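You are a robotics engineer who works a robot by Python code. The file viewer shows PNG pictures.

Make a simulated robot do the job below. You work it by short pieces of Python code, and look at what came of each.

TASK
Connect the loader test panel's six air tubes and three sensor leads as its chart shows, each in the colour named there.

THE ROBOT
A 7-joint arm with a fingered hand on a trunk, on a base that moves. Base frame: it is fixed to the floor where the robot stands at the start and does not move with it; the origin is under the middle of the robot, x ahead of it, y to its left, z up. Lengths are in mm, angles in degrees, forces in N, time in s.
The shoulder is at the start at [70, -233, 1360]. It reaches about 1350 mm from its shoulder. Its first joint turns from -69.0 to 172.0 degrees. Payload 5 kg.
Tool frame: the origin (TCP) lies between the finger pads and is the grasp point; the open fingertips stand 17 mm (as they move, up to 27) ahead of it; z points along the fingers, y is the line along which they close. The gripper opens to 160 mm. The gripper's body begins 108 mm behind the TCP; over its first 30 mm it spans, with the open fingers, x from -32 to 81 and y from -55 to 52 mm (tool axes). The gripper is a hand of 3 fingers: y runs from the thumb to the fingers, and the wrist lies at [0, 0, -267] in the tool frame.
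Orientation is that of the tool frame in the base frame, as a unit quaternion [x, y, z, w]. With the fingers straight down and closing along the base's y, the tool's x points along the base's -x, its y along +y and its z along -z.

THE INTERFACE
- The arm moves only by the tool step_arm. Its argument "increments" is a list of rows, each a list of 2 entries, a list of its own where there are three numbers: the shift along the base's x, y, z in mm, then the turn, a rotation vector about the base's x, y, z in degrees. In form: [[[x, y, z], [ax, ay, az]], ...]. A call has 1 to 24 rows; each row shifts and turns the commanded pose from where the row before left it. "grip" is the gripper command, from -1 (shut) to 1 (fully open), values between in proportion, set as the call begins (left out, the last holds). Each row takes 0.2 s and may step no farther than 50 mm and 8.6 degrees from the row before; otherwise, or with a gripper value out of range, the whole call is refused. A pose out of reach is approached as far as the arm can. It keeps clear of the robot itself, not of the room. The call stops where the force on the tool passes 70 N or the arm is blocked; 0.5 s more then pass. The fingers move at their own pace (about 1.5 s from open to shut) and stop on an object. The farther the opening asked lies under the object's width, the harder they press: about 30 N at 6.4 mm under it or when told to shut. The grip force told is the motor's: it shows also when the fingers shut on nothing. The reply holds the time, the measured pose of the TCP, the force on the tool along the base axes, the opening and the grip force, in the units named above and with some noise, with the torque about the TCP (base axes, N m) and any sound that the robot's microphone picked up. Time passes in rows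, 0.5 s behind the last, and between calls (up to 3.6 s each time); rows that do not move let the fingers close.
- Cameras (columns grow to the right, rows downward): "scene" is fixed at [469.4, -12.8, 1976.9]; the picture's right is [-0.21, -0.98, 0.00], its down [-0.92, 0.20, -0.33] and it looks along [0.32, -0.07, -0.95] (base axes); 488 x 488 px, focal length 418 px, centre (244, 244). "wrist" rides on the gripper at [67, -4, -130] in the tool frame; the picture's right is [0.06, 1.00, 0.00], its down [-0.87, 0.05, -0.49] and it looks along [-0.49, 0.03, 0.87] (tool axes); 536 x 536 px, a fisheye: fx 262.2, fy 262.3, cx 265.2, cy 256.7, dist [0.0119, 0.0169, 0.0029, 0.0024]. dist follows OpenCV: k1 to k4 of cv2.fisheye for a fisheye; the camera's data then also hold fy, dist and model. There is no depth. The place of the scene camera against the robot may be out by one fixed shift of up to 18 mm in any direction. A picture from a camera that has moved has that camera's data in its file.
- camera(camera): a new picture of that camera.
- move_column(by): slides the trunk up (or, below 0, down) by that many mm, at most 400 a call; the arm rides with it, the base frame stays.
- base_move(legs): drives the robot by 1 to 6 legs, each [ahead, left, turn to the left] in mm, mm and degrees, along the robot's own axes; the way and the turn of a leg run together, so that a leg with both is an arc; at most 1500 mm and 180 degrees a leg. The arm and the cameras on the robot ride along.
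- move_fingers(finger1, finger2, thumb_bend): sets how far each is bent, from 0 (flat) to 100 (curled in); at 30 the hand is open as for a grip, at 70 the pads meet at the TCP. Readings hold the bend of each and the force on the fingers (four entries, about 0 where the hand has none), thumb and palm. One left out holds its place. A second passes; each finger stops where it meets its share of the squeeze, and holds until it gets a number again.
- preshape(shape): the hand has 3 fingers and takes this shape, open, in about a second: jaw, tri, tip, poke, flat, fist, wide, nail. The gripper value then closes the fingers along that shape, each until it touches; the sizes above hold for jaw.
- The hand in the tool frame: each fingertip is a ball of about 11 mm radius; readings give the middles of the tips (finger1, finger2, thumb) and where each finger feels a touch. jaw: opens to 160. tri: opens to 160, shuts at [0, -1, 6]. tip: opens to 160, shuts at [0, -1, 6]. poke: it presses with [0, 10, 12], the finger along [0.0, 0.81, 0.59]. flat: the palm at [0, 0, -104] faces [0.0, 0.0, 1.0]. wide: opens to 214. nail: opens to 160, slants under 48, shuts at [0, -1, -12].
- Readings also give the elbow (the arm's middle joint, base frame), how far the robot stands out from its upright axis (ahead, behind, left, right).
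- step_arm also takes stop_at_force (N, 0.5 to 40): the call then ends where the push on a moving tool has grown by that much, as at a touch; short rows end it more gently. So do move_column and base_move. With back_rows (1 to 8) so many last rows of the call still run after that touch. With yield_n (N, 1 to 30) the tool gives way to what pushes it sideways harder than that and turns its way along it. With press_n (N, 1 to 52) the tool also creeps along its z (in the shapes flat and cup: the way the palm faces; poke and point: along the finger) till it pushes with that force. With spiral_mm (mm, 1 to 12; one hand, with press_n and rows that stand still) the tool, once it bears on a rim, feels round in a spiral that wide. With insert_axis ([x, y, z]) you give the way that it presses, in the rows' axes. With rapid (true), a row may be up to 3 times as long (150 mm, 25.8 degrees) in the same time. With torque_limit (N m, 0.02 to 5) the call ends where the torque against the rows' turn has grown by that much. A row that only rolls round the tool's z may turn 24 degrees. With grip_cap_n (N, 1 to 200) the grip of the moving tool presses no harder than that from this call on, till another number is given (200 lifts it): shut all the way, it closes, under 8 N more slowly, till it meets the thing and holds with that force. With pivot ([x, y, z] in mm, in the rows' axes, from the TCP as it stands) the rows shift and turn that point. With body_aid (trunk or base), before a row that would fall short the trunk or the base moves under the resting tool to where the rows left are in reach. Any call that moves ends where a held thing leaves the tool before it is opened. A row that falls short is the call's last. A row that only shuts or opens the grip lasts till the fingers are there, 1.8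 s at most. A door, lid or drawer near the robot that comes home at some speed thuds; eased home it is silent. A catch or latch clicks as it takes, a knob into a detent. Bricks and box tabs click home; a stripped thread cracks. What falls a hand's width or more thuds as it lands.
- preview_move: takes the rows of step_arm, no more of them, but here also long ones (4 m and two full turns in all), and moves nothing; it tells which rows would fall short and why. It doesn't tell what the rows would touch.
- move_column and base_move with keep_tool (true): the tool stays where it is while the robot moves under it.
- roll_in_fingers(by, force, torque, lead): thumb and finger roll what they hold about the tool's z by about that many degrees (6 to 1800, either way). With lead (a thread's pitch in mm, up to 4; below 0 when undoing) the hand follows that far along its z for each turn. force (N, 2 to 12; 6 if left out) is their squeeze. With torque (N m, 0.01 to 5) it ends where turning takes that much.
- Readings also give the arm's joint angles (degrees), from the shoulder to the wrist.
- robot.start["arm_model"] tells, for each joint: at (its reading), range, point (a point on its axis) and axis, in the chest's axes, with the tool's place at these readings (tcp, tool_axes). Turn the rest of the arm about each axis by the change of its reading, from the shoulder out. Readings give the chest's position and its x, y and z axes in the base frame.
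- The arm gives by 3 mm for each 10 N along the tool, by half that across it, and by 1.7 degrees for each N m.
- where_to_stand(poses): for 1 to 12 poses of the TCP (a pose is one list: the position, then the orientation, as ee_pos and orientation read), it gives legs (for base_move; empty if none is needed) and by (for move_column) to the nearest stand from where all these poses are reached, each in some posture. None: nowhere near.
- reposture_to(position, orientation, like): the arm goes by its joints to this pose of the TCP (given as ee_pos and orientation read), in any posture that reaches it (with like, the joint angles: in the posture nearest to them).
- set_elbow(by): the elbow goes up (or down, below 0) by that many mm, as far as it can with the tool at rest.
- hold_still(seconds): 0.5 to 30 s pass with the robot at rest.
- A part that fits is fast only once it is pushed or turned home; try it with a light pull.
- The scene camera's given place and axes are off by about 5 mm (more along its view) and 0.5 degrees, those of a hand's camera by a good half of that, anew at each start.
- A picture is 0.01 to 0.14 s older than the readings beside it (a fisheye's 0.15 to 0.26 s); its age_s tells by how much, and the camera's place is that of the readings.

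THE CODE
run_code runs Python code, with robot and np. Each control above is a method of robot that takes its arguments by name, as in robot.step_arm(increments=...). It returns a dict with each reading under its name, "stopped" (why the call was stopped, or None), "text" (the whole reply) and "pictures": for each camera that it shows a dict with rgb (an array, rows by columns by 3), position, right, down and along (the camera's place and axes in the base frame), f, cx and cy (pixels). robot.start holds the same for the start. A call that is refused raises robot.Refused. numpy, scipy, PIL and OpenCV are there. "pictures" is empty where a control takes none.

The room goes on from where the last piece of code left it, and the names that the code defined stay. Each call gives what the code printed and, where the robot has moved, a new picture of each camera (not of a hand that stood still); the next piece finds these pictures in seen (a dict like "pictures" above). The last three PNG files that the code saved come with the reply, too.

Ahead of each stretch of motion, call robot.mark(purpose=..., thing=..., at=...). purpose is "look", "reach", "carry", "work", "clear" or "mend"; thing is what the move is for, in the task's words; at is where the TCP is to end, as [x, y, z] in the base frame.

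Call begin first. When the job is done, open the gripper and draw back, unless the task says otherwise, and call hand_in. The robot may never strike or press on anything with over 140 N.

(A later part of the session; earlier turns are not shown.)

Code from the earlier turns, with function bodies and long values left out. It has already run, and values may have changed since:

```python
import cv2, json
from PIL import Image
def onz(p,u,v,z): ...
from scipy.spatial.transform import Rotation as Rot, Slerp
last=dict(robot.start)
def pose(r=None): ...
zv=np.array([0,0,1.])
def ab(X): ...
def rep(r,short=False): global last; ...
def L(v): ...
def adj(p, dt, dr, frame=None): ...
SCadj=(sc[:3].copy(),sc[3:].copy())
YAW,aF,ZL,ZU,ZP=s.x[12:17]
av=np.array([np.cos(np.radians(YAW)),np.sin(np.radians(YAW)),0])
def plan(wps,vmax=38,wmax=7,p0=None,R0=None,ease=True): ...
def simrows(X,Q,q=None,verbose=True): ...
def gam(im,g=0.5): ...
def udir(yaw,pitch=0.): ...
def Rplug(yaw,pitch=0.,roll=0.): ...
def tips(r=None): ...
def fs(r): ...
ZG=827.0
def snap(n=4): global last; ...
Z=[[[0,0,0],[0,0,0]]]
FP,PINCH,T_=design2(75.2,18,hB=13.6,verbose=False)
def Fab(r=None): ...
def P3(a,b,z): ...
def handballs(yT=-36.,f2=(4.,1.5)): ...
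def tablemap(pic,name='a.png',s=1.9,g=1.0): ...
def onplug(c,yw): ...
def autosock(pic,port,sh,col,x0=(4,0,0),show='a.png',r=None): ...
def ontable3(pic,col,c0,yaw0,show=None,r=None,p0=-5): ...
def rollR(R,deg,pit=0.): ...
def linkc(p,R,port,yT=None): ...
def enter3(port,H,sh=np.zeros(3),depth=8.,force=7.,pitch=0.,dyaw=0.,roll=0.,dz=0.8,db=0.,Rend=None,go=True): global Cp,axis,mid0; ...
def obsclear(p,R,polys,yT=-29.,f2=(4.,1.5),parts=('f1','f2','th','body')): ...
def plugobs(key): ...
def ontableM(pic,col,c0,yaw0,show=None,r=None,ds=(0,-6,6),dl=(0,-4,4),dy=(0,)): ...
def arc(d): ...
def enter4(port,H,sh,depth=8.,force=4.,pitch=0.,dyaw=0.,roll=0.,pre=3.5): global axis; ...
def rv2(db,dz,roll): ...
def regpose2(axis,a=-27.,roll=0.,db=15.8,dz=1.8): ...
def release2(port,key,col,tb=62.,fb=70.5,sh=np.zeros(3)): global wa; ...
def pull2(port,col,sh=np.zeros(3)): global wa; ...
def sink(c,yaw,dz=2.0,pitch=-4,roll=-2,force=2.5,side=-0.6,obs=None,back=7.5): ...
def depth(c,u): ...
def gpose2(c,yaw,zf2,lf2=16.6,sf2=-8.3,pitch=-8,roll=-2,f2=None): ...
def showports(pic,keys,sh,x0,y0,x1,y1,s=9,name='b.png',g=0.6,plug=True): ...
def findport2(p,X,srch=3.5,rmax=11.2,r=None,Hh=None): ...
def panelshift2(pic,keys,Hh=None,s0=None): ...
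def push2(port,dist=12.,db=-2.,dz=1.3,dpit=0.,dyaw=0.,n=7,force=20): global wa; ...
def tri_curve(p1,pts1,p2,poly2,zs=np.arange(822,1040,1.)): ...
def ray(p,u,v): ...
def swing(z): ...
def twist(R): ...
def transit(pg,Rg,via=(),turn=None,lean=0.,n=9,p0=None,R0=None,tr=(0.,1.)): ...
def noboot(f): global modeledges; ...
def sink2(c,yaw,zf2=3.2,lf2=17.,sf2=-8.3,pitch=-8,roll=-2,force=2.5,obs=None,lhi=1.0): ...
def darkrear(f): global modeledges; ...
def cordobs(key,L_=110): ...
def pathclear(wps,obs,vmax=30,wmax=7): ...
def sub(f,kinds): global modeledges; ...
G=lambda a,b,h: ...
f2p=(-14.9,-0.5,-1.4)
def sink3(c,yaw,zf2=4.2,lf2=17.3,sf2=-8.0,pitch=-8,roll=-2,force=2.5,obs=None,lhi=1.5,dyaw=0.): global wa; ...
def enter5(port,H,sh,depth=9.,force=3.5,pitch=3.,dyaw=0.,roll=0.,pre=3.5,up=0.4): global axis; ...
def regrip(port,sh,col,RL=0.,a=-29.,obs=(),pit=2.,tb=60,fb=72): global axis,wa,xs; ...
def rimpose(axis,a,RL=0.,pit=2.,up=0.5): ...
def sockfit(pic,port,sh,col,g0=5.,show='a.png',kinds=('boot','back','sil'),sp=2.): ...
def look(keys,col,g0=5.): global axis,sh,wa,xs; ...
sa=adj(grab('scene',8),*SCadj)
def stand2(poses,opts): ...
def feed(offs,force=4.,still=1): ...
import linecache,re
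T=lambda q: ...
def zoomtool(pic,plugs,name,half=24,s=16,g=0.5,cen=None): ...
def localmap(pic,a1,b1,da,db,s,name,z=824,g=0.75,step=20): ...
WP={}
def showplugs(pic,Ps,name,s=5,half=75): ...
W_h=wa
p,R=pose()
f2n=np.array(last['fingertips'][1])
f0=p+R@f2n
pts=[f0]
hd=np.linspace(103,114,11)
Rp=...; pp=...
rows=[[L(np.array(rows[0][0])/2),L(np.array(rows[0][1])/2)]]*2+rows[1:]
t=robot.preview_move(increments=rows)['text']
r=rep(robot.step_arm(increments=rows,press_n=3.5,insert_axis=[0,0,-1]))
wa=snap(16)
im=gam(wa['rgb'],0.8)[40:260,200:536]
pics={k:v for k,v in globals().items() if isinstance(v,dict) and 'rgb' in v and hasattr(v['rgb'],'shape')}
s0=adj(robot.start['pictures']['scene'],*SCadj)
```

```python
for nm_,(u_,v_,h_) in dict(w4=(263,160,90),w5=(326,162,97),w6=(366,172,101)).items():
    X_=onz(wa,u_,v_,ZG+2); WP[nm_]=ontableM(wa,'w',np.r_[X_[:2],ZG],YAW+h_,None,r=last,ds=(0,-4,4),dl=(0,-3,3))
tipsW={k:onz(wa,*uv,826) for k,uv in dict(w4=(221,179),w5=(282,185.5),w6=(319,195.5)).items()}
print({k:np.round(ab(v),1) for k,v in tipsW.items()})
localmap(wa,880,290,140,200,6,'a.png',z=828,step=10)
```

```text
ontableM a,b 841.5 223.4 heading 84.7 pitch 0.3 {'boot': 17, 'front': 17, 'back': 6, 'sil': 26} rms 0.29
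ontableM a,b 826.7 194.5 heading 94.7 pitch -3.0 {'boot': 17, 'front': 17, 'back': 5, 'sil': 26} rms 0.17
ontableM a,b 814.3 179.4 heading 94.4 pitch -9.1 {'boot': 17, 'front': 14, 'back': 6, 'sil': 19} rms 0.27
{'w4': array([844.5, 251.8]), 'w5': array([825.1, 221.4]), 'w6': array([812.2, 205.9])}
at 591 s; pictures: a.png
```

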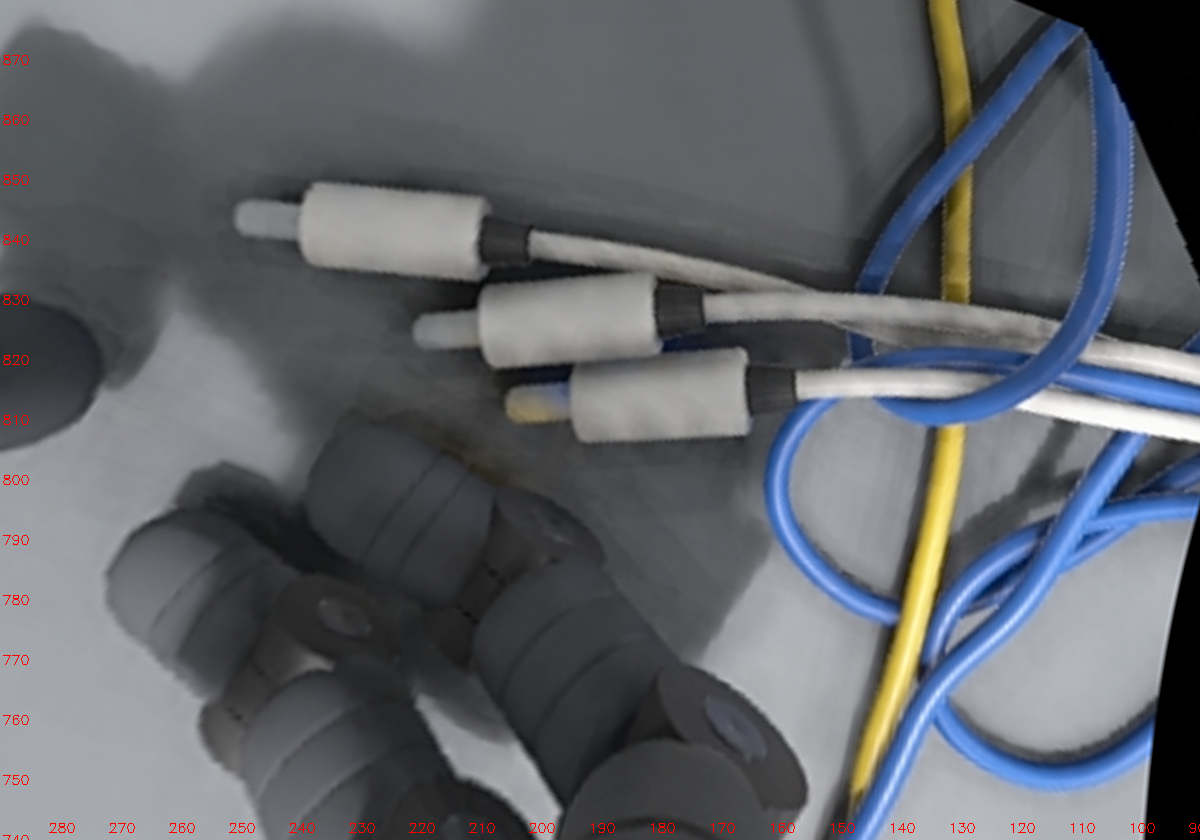

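```python
c,yw=WP['w6']; print(yw-YAW)
pile=([P3(720,152,823),P3(745,143,824),P3(765,134,829),P3(780,120,834),P3(800,106,833),P3(815,97,828)],2.5)
b34u=([P3(818,148,828),P3(808,160,824),P3(795,162,823),P3(780,148,823),P3(778,132,823)],2.5)
hook=([P3(864,127,862),P3(829,125,851),P3(814,131,845),P3(811,140,838)],2.5)
u6=udir(yw,-9); c6=c+zv*2.4
w6b=([c6-u6*9,c6+u6*9],7.0); w6p=([c6+u6*14,c6+u6*24.5],3.0)
yT2=-59.; thp=np.array([0,yT2,5.3])
def thumbpose(a_,b_,z_,hd,pit,rl,th=None):
    R=Rplug(YAW+hd+1,pit,rl)@FP.T; return P3(a_,b_,z_)-R@(thp if th is None else th),R
def lows(p_,R_,yT_,f2_=f2p[1:]):
    return {k:round(float(min((p_+R_@q_)[2]-r_ for q_,r_ in bs)-820),1) for k,bs in handballs(yT_,f2_).items() if k!='body'}
fin=gpose2(c,yw,7.0,17.3,-8.5,-19,-4,f2p); t_=fin[0]+fin[1]@thp; print('final thumb',np.round(ab(t_),1),t_[2].round(1),lows(*fin,yT2),'closed',lows(*fin,-23))
print(obsclear(*fin,[pile,b34u,hook,w6b,w6p],yT2,f2p[1:]))
wA=thumbpose(803,229,840,100,-17,2); wB=thumbpose(811,222,836.3,99,-17,2); wC=thumbpose(829,214,836.3,97,-18,1); wD=thumbpose(845,202,837,95,-19,-1)
p,R=pose(); w0=(p+zv*9-av*12,R)
rows,X,Q=plan([w0,wA,wB,wC,wD,fin],vmax=9,wmax=4,ease=False)
for x_,q in zip(X,Q):
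    R_=q.as_matrix(); t_=x_+R_@thp; print(np.round(np.r_[ab(t_),t_[2]],1),lows(x_,R_,yT2),obsclear(x_,R_,[pile,b34u,hook,w6b,w6p],yT2,f2p[1:]))
simrows(X,Q); print(robot.preview_move(increments=rows)['text'])
```

```text
94.37574245233053
final thumb [852.8 193.4] 843.4 {'f1': 13.0, 'f2': 3.0, 'th': 11.7} closed {'f1': 13.0, 'f2': 3.0, 'th': 3.4}
[-2.3, 1.0, -0.8, 0.6, 16.0]
[830.2 295.2 845.4] {'f1': 3.5, 'f2': 2.2, 'th': 14.7} [26.0, 21.7, 40.4, 13.3, 10.0]
[822.8 295.7 852.1] {'f1': 10.2, 'f2': 8.8, 'th': 21.4} [29.1, 29.9, 48.1, 21.5, 19.0]
[817.1 294.6 854. ] {'f1': 12.8, 'f2': 11.1, 'th': 23.3} [29.9, 35.0, 53.8, 27.6, 24.8]
[813.1 289.9 852.5] {'f1': 13.9, 'f2': 10.9, 'th': 21.8} [28.8, 38.4, 58.8, 31.7, 28.4]
[809.3 282.1 850.9] {'f1': 14.8, 'f2': 10.5, 'th': 20.2} [26.8, 39.3, 61.3, 33.5, 31.8]
[805.9 272.2 849. ] {'f1': 15.1, 'f2': 9.7, 'th': 18.3} [24.4, 38.5, 61.6, 35.0, 36.1]
[803.3 261.  847. ] {'f1': 15.0, 'f2': 8.7, 'th': 16.1} [20.9, 37.1, 60.4, 37.4, 40.8]
[801.7 249.6 844.9] {'f1': 14.7, 'f2': 7.6, 'th': 13.7} [16.7, 34.4, 57.2, 40.8, 37.1]
[801.5 238.8 842.6] {'f1': 14.3, 'f2': 6.2, 'th': 11.2} [12.5, 30.3, 53.8, 36.0, 26.8]
[802.8 229.6 840.2] {'f1': 13.7, 'f2': 4.7, 'th': 8.5} [10.8, 26.0, 50.7, 26.4, 17.5]
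[809.  223.3 836.7] {'f1': 10.4, 'f2': 1.4, 'th': 5.1} [7.1, 18.0, 43.5, 18.4, 9.1]
[817.1 219.  836.2] {'f1': 9.9, 'f2': 0.6, 'th': 4.5} [5.1, 11.6, 35.4, 14.0, 5.5]
[826.  215.5 836.3] {'f1': 9.9, 'f2': 0.3, 'th': 4.5} [3.6, 6.9, 26.9, 13.1, 7.1]
[834.  210.8 836.5] {'f1': 9.8, 'f2': -0.1, 'th': 4.7} [1.6, 4.3, 18.7, 13.6, 11.3]
[841.4 205.2 836.8] {'f1': 9.6, 'f2': -0.6, 'th': 5.0} [-0.8, 5.1, 10.5, 11.3, 17.0]
[847.7 199.4 838.4] {'f1': 10.0, 'f2': -0.3, 'th': 6.6} [-2.8, 3.7, 3.4, 5.4, 14.5]
[852.8 193.4 843.4] {'f1': 13.0, 'f2': 3.0, 'th': 11.7} [-2.3, 1.0, -0.8, 0.6, 16.0]
sim end q [  31.   22.  -11.   67.  -63.  -71. -121.] min margin 6 min clear 125 rows 16
every row is in reach
fingertips at the last pose, as now bent (base frame): [[811.0, 18.0, 844.0], [814.0, 53.0, 834.0], [854.0, 57.0, 840.0]]
at 591 s; pictures: scene, wrist
```

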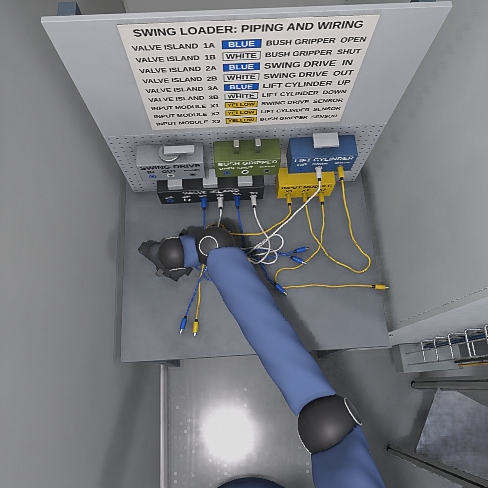

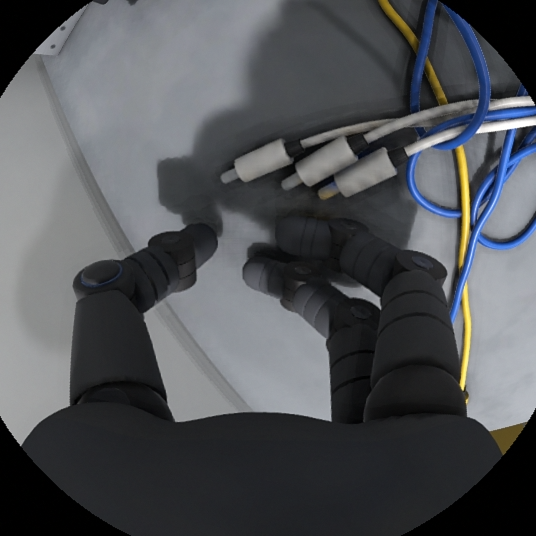

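```python
robot.mark(purpose='reach',thing='white air tube for valve island 1B',at=L(fin[0]))
r=rep(robot.move_fingers(thumb_bend=47)); fs(r)
thp=np.array(last['fingertips'][2]); yT2=thp[1]
fin=gpose2(c,yw,7.0,18.3,-8.5,-19,0,f2p)
wA=thumbpose(799,228,838,100,-17,6); wB=thumbpose(809,219.5,833.6,99,-17,7); wC=thumbpose(828,213,833.6,97,-18,7); wD=thumbpose(843,202,835,95,-19,5)
p,R=pose(); t_=p+R@thp; w0=thumbpose(803,262,843,106,-13,0)
rows,X,Q=plan([w0,wA,wB,wC,wD,fin],vmax=8,wmax=4,ease=False)
for x_,q in zip(X,Q):
    R_=q.as_matrix(); t_=x_+R_@thp; print(np.round(np.r_[ab(t_),t_[2]],1),lows(x_,R_,yT2),obsclear(x_,R_,[pile,b34u,hook,w6b,w6p],yT2,f2p[1:]))
t=robot.preview_move(increments=rows)['text']; assert t.startswith('every row'),t
assert min(min(lows(x_,q.as_matrix(),yT2).values()) for x_,q in zip(X,Q))>0.5
r=rep(robot.step_arm(increments=rows+Z,stop_at_force=4)); fs(r); Fab(r)
wa=snap(5); Image.fromarray(gam(wa['rgb'],0.8)[120:340,100:400]).resize((1200,880),Image.BICUBIC).save('c.png')
c2,yw2=ontableM(wa,'w',c,yw,'a.png',r=last,ds=(0,-4,4),dl=(0,-3,3)); onplug(c2,yw2)
```

```text
ee_pos [825.9, 128.5, 832.4] | contact_force [0.3, 0.1, 0.5] | moment [0.01, 0.01, -0.02] | opening 62.2 | grip_force 0.0 | joint angles [33.4, 19.4, -10.3, 63.1, -63.9, -58.0, -138.4] | elbow [345.5, -169.3, 1118.5]  
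     ['mean force: [0.17, 0.0, -0.12]']
   tips [[15.1, 16.6, -10.1], [-15.2, -0.6, -1.1], [-1.0, -57.9, 4.6]] [72.0, 75.0, 47.0] ff [0.1, 0.1, 0.0, 0.0, 0.0, 0.1] dist 59.3
[828.7 295.3 847.3] {'f1': 5.0, 'f2': 3.7, 'th': 16.0} [27.2, 22.9, 41.0, 13.9, 10.8]
[822.7 290.7 846.5] {'f1': 6.0, 'f2': 3.9, 'th': 15.1} [24.5, 26.7, 46.8, 19.4, 15.8]
[817.3 285.6 845.7] {'f1': 7.2, 'f2': 4.1, 'th': 14.3} [22.4, 29.8, 51.5, 23.6, 19.7]
[812.6 279.9 844.9] {'f1': 8.4, 'f2': 4.4, 'th': 13.6} [20.8, 32.1, 55.0, 26.5, 24.3]
[808.5 273.8 844.2] {'f1': 9.4, 'f2': 4.6, 'th': 12.9} [20.2, 33.5, 57.5, 29.3, 29.3]
[805.2 267.4 843.5] {'f1': 10.1, 'f2': 4.7, 'th': 12.1} [19.1, 34.2, 59.1, 32.4, 34.4]
[802.6 260.7 842.8] {'f1': 10.9, 'f2': 4.9, 'th': 11.1} [17.8, 35.2, 59.7, 35.8, 39.0]
[800.4 252.7 841.6] {'f1': 12.1, 'f2': 5.2, 'th': 9.7} [16.4, 35.1, 59.0, 39.7, 38.2]
[798.7 243.7 840.5] {'f1': 13.3, 'f2': 5.6, 'th': 8.4} [14.2, 33.5, 57.3, 39.8, 30.0]
[798.  234.8 839.3] {'f1': 14.4, 'f2': 5.9, 'th': 7.0} [13.3, 30.9, 55.5, 31.3, 22.0]
[799.3 227.  837.8] {'f1': 15.0, 'f2': 5.7, 'th': 5.3} [13.5, 28.2, 53.1, 23.5, 14.5]
[805.5 221.5 834.6] {'f1': 12.3, 'f2': 3.0, 'th': 2.0} [10.2, 20.7, 45.9, 15.9, 6.2]
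[812.9 217.8 833.5] {'f1': 11.8, 'f2': 2.3, 'th': 1.0} [8.8, 14.8, 38.7, 11.2, 1.5]
[821.  215.5 833.6] {'f1': 12.2, 'f2': 2.3, 'th': 0.9} [8.2, 10.9, 31.4, 10.1, 2.4]
[828.8 212.6 833.7] {'f1': 12.5, 'f2': 2.4, 'th': 1.0} [7.4, 8.3, 24.3, 10.8, 6.4]
[835.7 208.2 834.3] {'f1': 12.7, 'f2': 2.3, 'th': 1.6} [5.9, 7.2, 17.2, 12.3, 11.6]
[842.  202.9 834.9] {'f1': 12.8, 'f2': 2.2, 'th': 2.2} [4.4, 8.6, 10.4, 10.7, 16.8]
[847.  197.9 837.2] {'f1': 12.8, 'f2': 2.3, 'th': 4.6} [2.0, 5.2, 4.3, 5.8, 15.2]
[851.2 192.2 839.9] {'f1': 13.1, 'f2': 2.7, 'th': 7.5} [-0.7, 0.9, 0.3, 1.6, 16.6]
ee_pos [820.8, 38.9, 834.6] | contact_force [-1.4, 0.7, 0.8] | moment [-0.01, -0.05, 0.04] | opening 61.0 | grip_force 0.2 | joint angles [31.0, 16.2, -0.5, 65.5, -63.8, -79.5, -127.8] | elbow [325.4, -149.4, 1099.4]  
     ['touch: [-, -, [6.8, -62.8, 16.7]]', "joints allow a turn about the tool's z of: [360.0, -90.0]"]
   tips [[15.1, 16.6, -10.1], [-15.2, -0.6, -1.1], [0.2, -56.6, 6.0]] [72.0, 75.0, 48.0] ff [0.0, 0.0, 0.1, 0.1, 0.4, 0.1] dist 58.5
   F mean a,b,z [-1.5  0.5  0.8] now [-1.5  0.5  0.8]
ontableM a,b 824.1 175.0 heading 79.4 pitch -11.6 {'boot': 17, 'front': 7, 'back': 6, 'sil': 26} rms 0.24
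   f2 s,l,z [-9.1 26.9  4.9]  th [ 21.3 -22.9   9.7]  hand yaw off 15.1
at 598 s; pictures: scene, wrist, c.png, a.png
```

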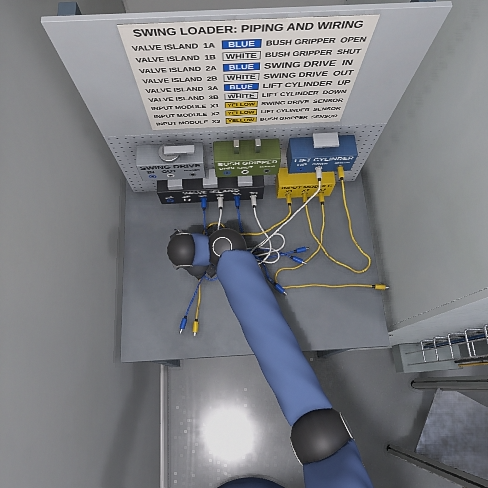

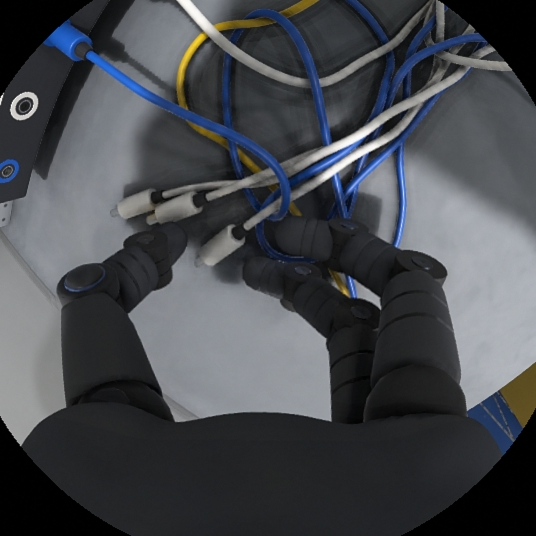

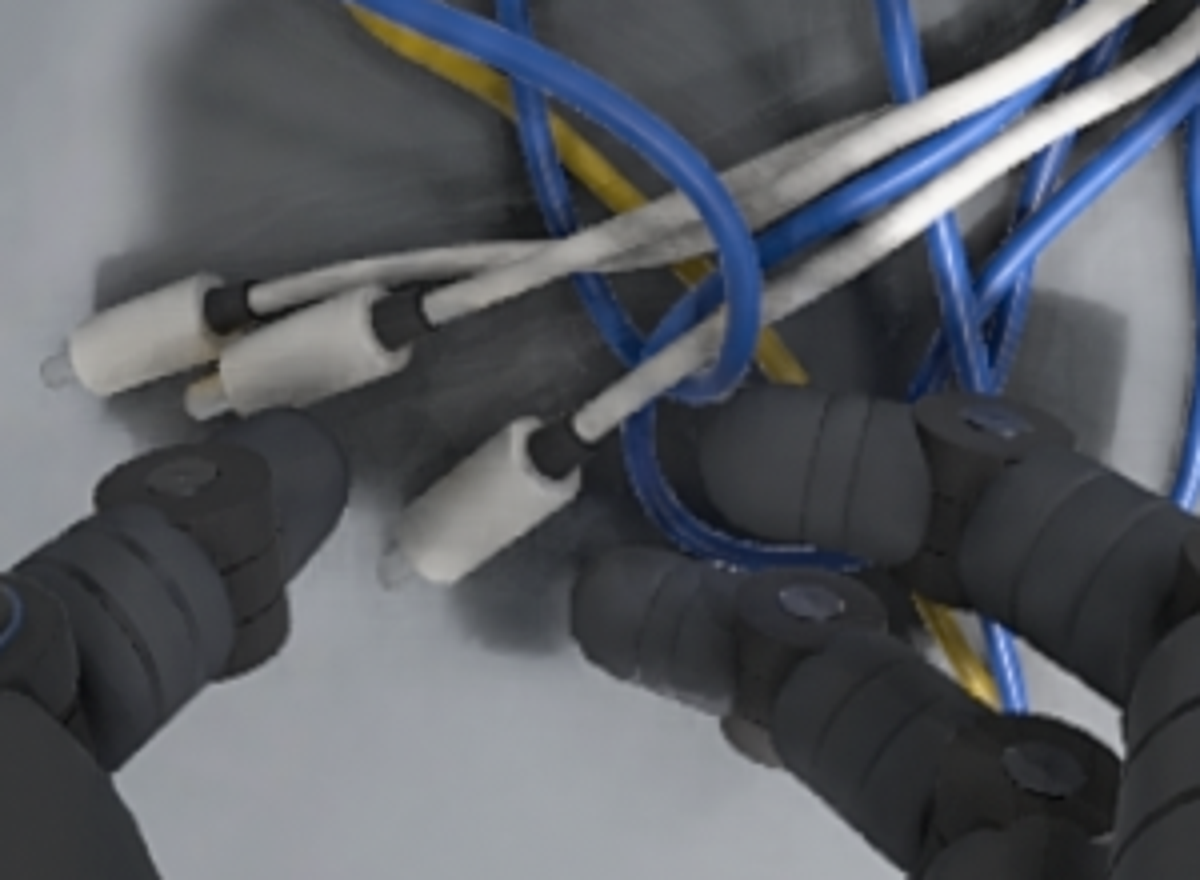

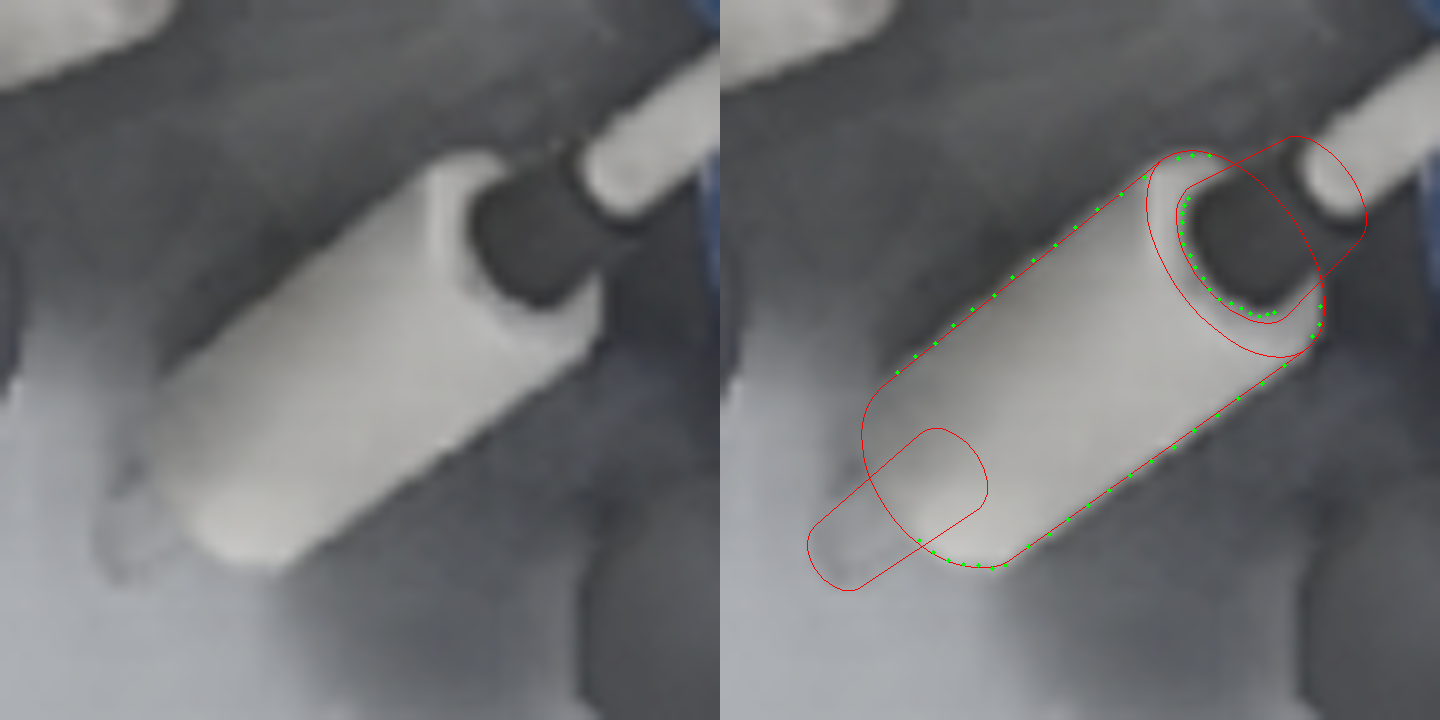

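```python
c,yw=c2,yw2
fin=gpose2(c,yw+2,5.3,17.3,-8.0,-18,-2,f2p)
rows,X,Q=plan([fin],vmax=4,wmax=4,ease=False)
print(lows(*fin,yT2),lows(*fin,-23),obsclear(*fin,[pile,b34u,hook],yT2,f2p[1:]))
t=robot.preview_move(increments=rows)['text']; assert t.startswith('every row'),t
r=rep(robot.step_arm(increments=rows+Z*2,stop_at_force=4)); fs(r); Fab(r)
wa=snap(4); c,yw=ontableM(wa,'w',c,yw,'a.png',r=last,ds=(0,-4,4),dl=(0,-3,3)); onplug(c,yw)
Image.fromarray(gam(wa['rgb'],0.8)[120:340,100:400]).resize((1200,880),Image.BICUBIC).save('c.png')
```

```text
{'f1': 10.8, 'f2': 1.3, 'th': 8.3} {'f1': 10.8, 'f2': 1.3, 'th': 0.8} [-2.7, 0.1, -1.6]
ee_pos [823.1, 36.6, 833.6] | contact_force [-0.6, -0.6, 0.0] | moment [0.01, -0.01, -0.01] | opening 62.8 | grip_force 0.0 | joint angles [30.2, 16.4, -1.8, 66.8, -58.2, -80.2, -122.5] | elbow [318.6, -154.1, 1093.5] | STOP stopped in row 5: the force on the tool changed by as much as was asked; the commanded pose now lies on the row's line, as far along as the tool got
     ["joints allow a turn about the tool's z of: [360.0, -100.0]", "stopped in row 5: the force on the tool changed by as much as was asked; the commanded pose now lies on the row's line, as far along as the tool got"]
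   tips [[15.1, 16.6, -10.1], [-15.2, -0.6, -1.1], [0.1, -58.7, 1.4]] [72.0, 75.0, 46.0] ff [0.0, 0.1, 0.1, 0.0, 0.0, 0.0] dist 60.1
   F mean a,b,z [-0.5 -0.7  0. ] now [-0.5 -0.7  0. ]
ontableM a,b 828.0 176.8 heading 77.9 pitch -8.4 {'boot': 17, 'front': 11, 'back': 6, 'sil': 26} rms 0.28
   f2 s,l,z [-10.7  21.    7.6]  th [ 13.6 -32.8  19.3]  hand yaw off 6.5
at 600 s; pictures: scene, wrist, a.png, c.png
```

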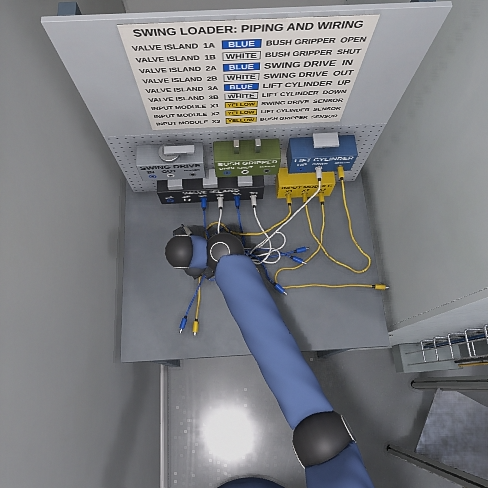

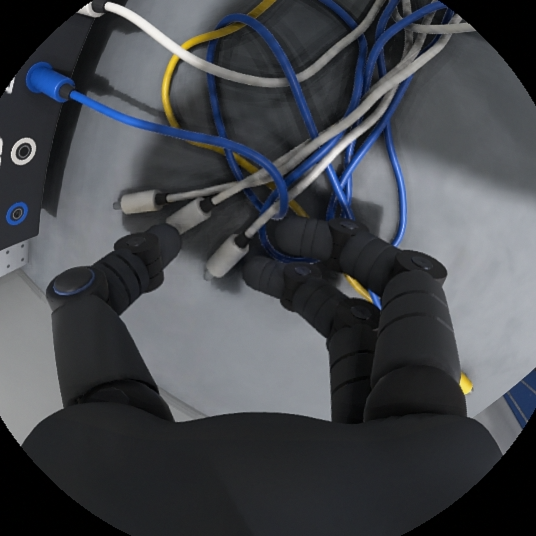

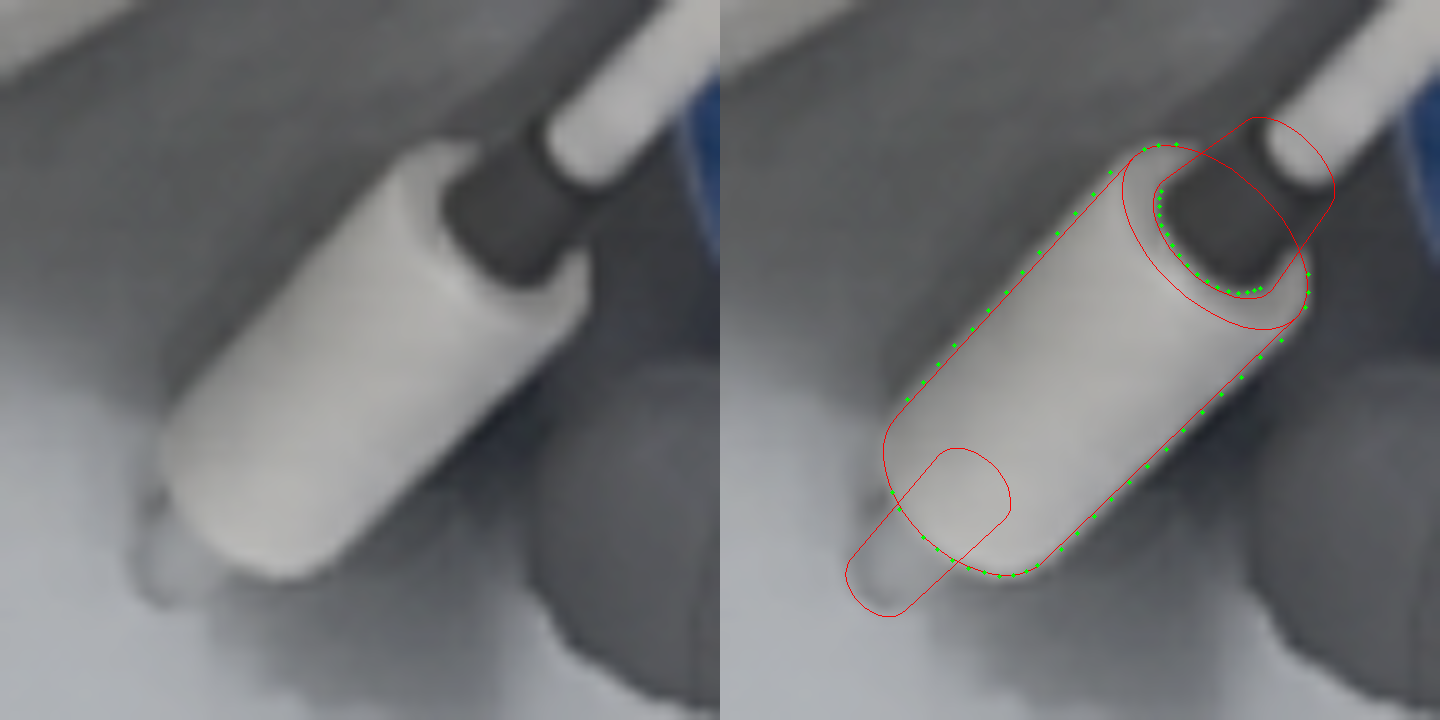

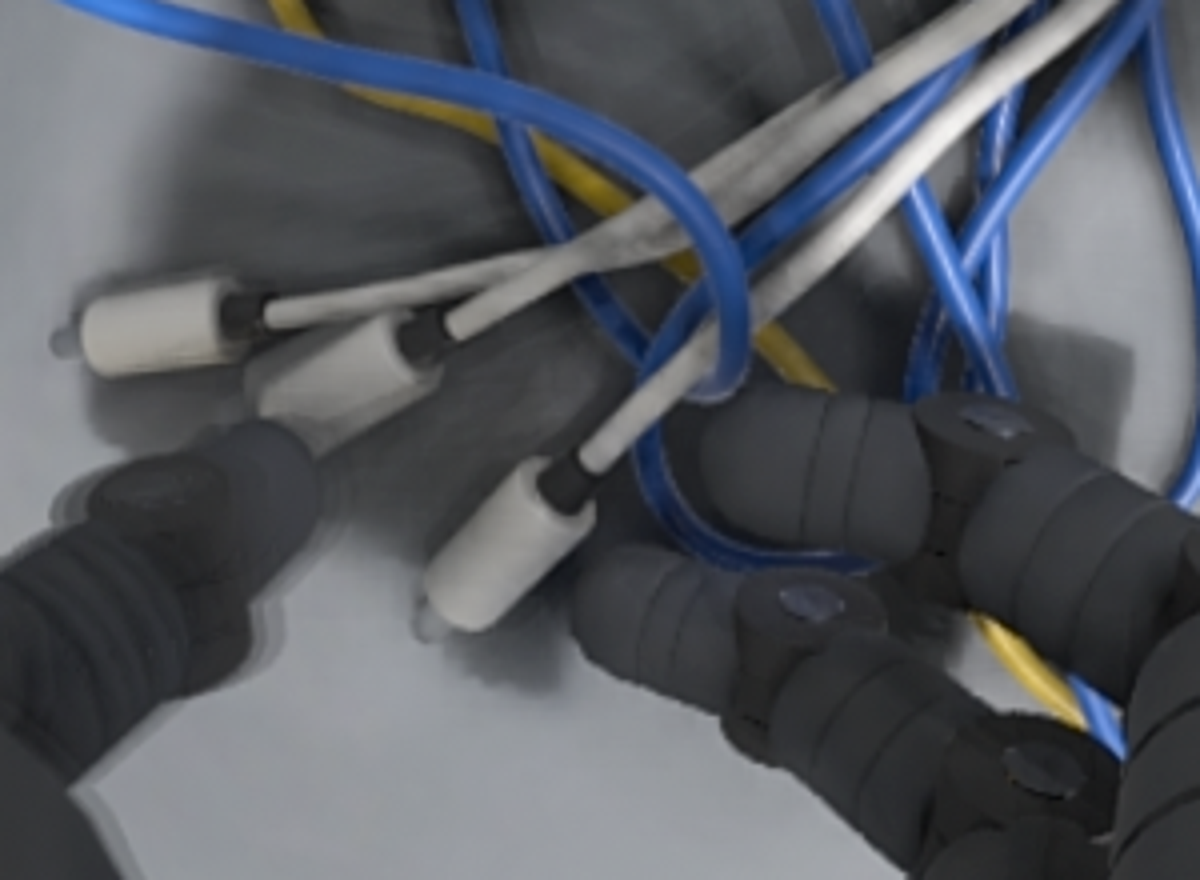

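```python
r=rep(robot.hold_still(seconds=0.5)); fs(r); Fab(r)
wa=snap(5); c,yw=ontableM(wa,'w',c,yw,None,r=last,ds=(0,-4,4),dl=(0,-3,3)); onplug(c,yw)
Image.fromarray(gam(wa['rgb'],0.8)[120:340,60:360]).resize((1200,880),Image.BICUBIC).save('c.png')
X_=onz(wa,188,217,ZG+2); WP['w5']=ontableM(wa,'w',np.r_[X_[:2],ZG],YAW+70,'a.png',r=last,ds=(0,-4,4),dl=(0,-3,3),dy=(0,12,-12)); onplug(*WP['w5'])
print([np.round(np.r_[ab(t_),t_[2]],1) for t_ in tips()])
```

```text
ee_pos [825.2, 37.0, 834.5] | contact_force [0.2, 0.6, 1.8] | moment [0.02, -0.06, -0.02] | opening 60.9 | grip_force 0.8 | joint angles [30.2, 16.4, -1.8, 66.9, -58.3, -80.1, -122.5] | elbow [318.6, -154.1, 1093.5]  
     ['mean force: [-0.12, 0.38, 0.81]', 'touch: [-, -, [4.9, -51.4, 13.3]]']
   tips [[15.1, 16.6, -10.1], [-15.2, -0.6, -1.1], [0.5, -56.8, 4.9]] [72.0, 75.0, 48.0] ff [0.0, 0.0, 0.0, 0.1, 2.0, 0.0] dist 58.7
   F mean a,b,z [-0.2  0.4  0.8] now [0.1 0.6 1.8]
ontableM a,b 827.7 174.0 heading 77.9 pitch -7.7 {'boot': 17, 'front': 15, 'back': 6, 'sil': 26} rms 0.20
   f2 s,l,z [-8.  21.3  7.5]  th [ 14.9 -32.1  15.5]  hand yaw off 6.5
ontableM a,b 856.2 161.9 heading 65.4 pitch -4.9 {'boot': 17, 'front': 8, 'back': 3, 'sil': 26} rms 0.20
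   f2 s,l,z [-13.3  50.    7.5]  th [20.7  2.8 15.5]  hand yaw off 19.0
[array([801.3, 135.9, 843.2]), array([805.2, 170.6, 834.5]), array([862.2, 181.9, 842.5])]
at 602 s; pictures: scene, wrist, c.png, a.png
```

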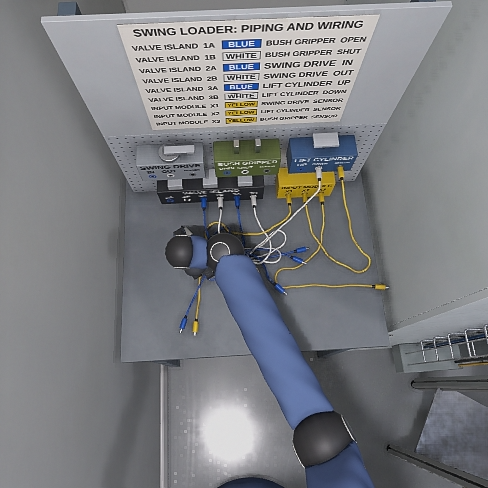

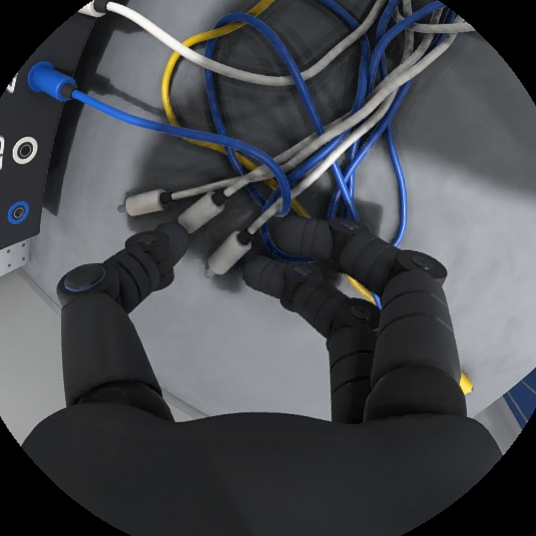

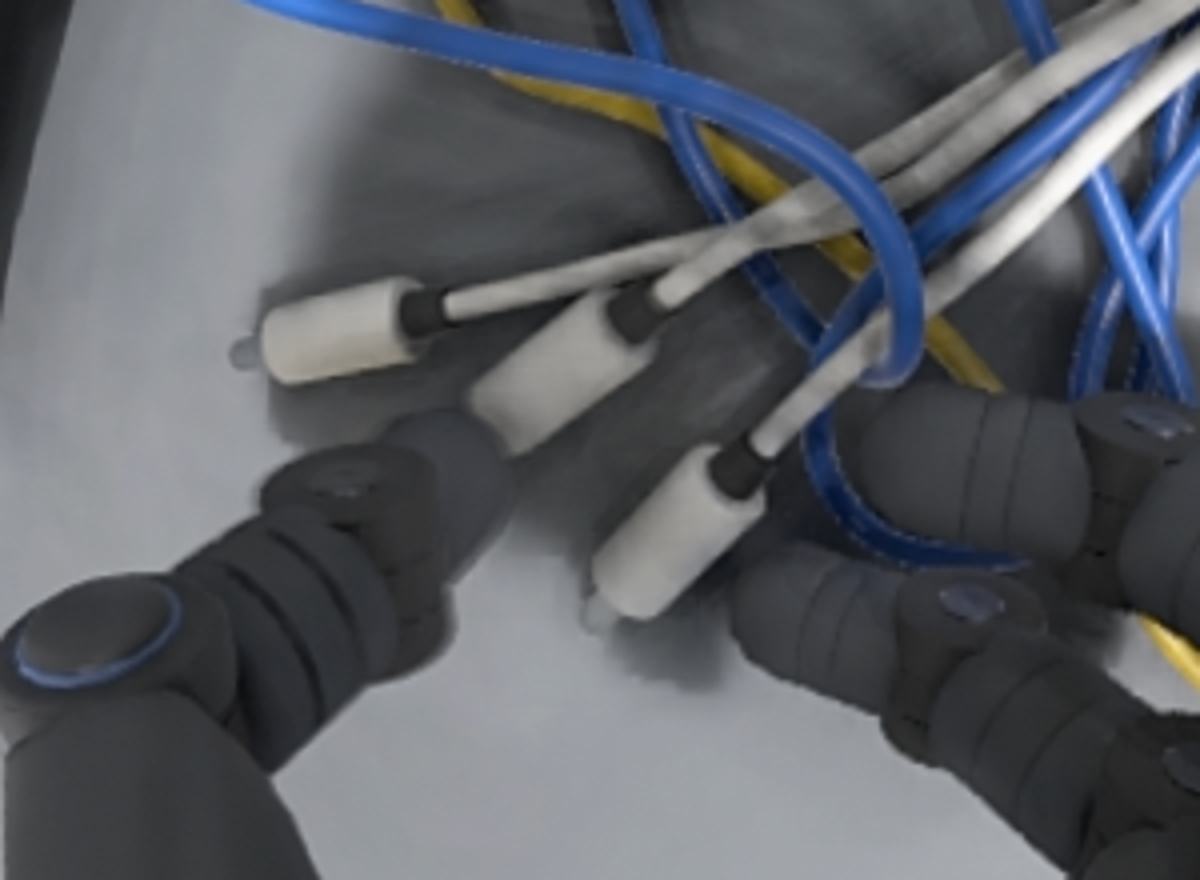

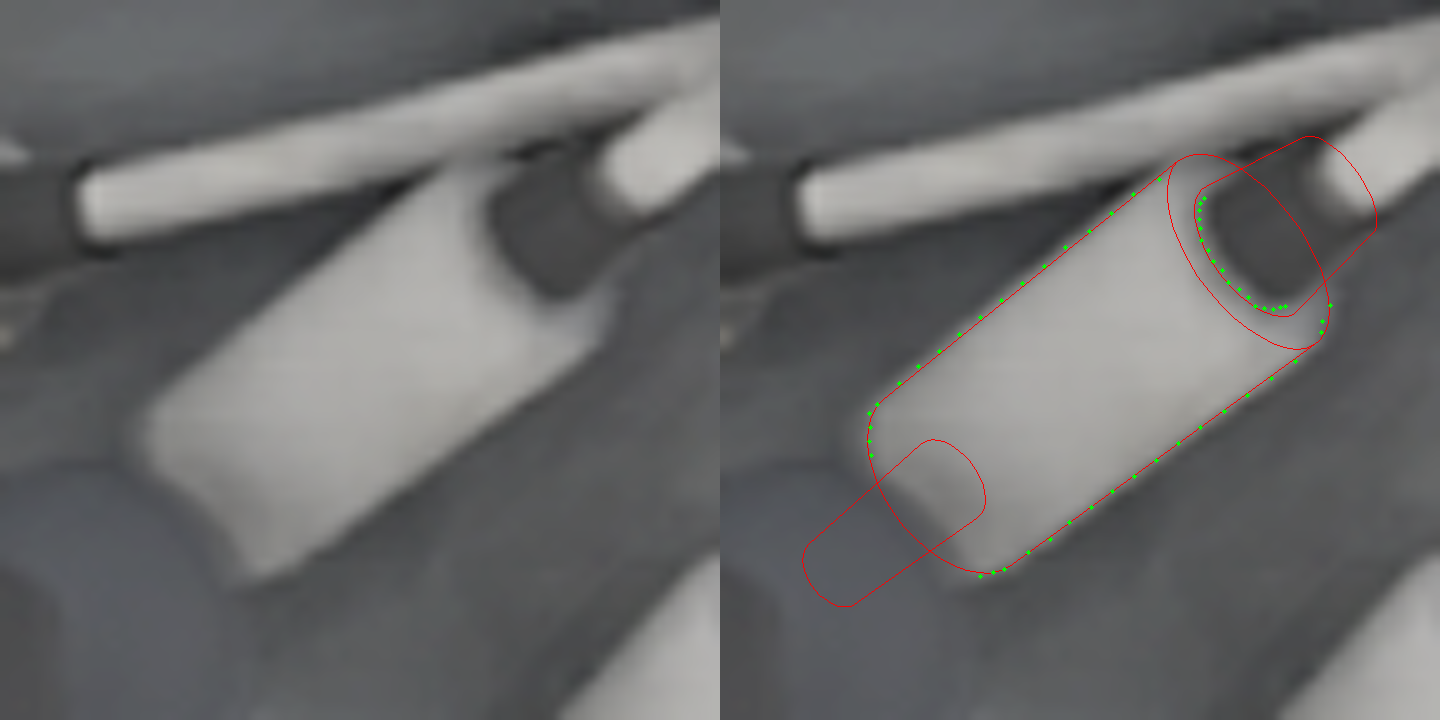

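```python
up_=gpose2(c,yw+1.5,13.5,17.6,-8.0,-17,-4,f2p)
rows,X,Q=plan([up_],vmax=4,wmax=3,ease=False)
r=rep(robot.step_arm(increments=rows)); 
r=rep(robot.move_fingers(thumb_bend=60.3)); fs(r); Fab(r)
wa=snap(4); c,yw=ontableM(wa,'w',c,yw,'a.png',r=last,ds=(0,-4,4),dl=(0,-3,3)); onplug(c,yw)
WP['w5']=ontableM(wa,'w',*WP['w5'],None,r=last,ds=(0,-4,4),dl=(0,-3,3),dy=(0,12,-12)); onplug(*WP['w5'])
Image.fromarray(gam(wa['rgb'],0.8)[120:340,60:360]).resize((1200,880),Image.BICUBIC).save('c.png')
```

```text
ee_pos [824.9, 35.7, 840.3] | contact_force [0.4, 0.0, -0.4] | moment [0.01, 0.03, -0.04] | opening 62.6 | grip_force 0.0 | joint angles [29.4, 16.7, -2.7, 68.7, -55.2, -80.5, -119.7] | elbow [313.8, -160.0, 1088.5]  
     ["joints allow a turn about the tool's z of: [360.0, -140.0]"]
ee_pos [826.7, 35.1, 838.7] | contact_force [-0.2, -0.3, 0.0] | moment [0.0, 0.05, -0.01] | opening 42.3 | grip_force 0.7 | joint angles [29.3, 16.8, -2.8, 68.7, -55.2, -80.3, -119.7] | elbow [313.8, -160.0, 1088.5]  
     ['mean force: [0.17, 0.34, 1.69]']
   tips [[15.1, 16.6, -10.1], [-14.2, -0.2, -1.8], [-0.3, -37.0, 4.7]] [72.0, 75.0, 58.0] ff [0.1, 0.0, 0.0, 0.0, 0.2, 0.0] dist 39.9
   F mean a,b,z [0.1 0.4 1.7] now [-0.2 -0.3  0. ]
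ontableM a,b 826.3 173.7 heading 79.6 pitch -7.5 {'boot': 17, 'front': 14, 'back': 6, 'sil': 26} rms 0.35
   f2 s,l,z [-9.4 17.5 12.4]  th [ -1.3 -21.4  16.7]  hand yaw off -0.2
ontableM a,b 854.9 160.8 heading 76.2 pitch 21.0 {'boot': 17, 'front': 0, 'back': 3, 'sil': 1} rms 0.16
   f2 s,l,z [-4.6 47.7 12.4]  th [ 5.7  9.5 16.7]  hand yaw off 3.2
at 605 s; pictures: scene, wrist, a.png, c.png
```

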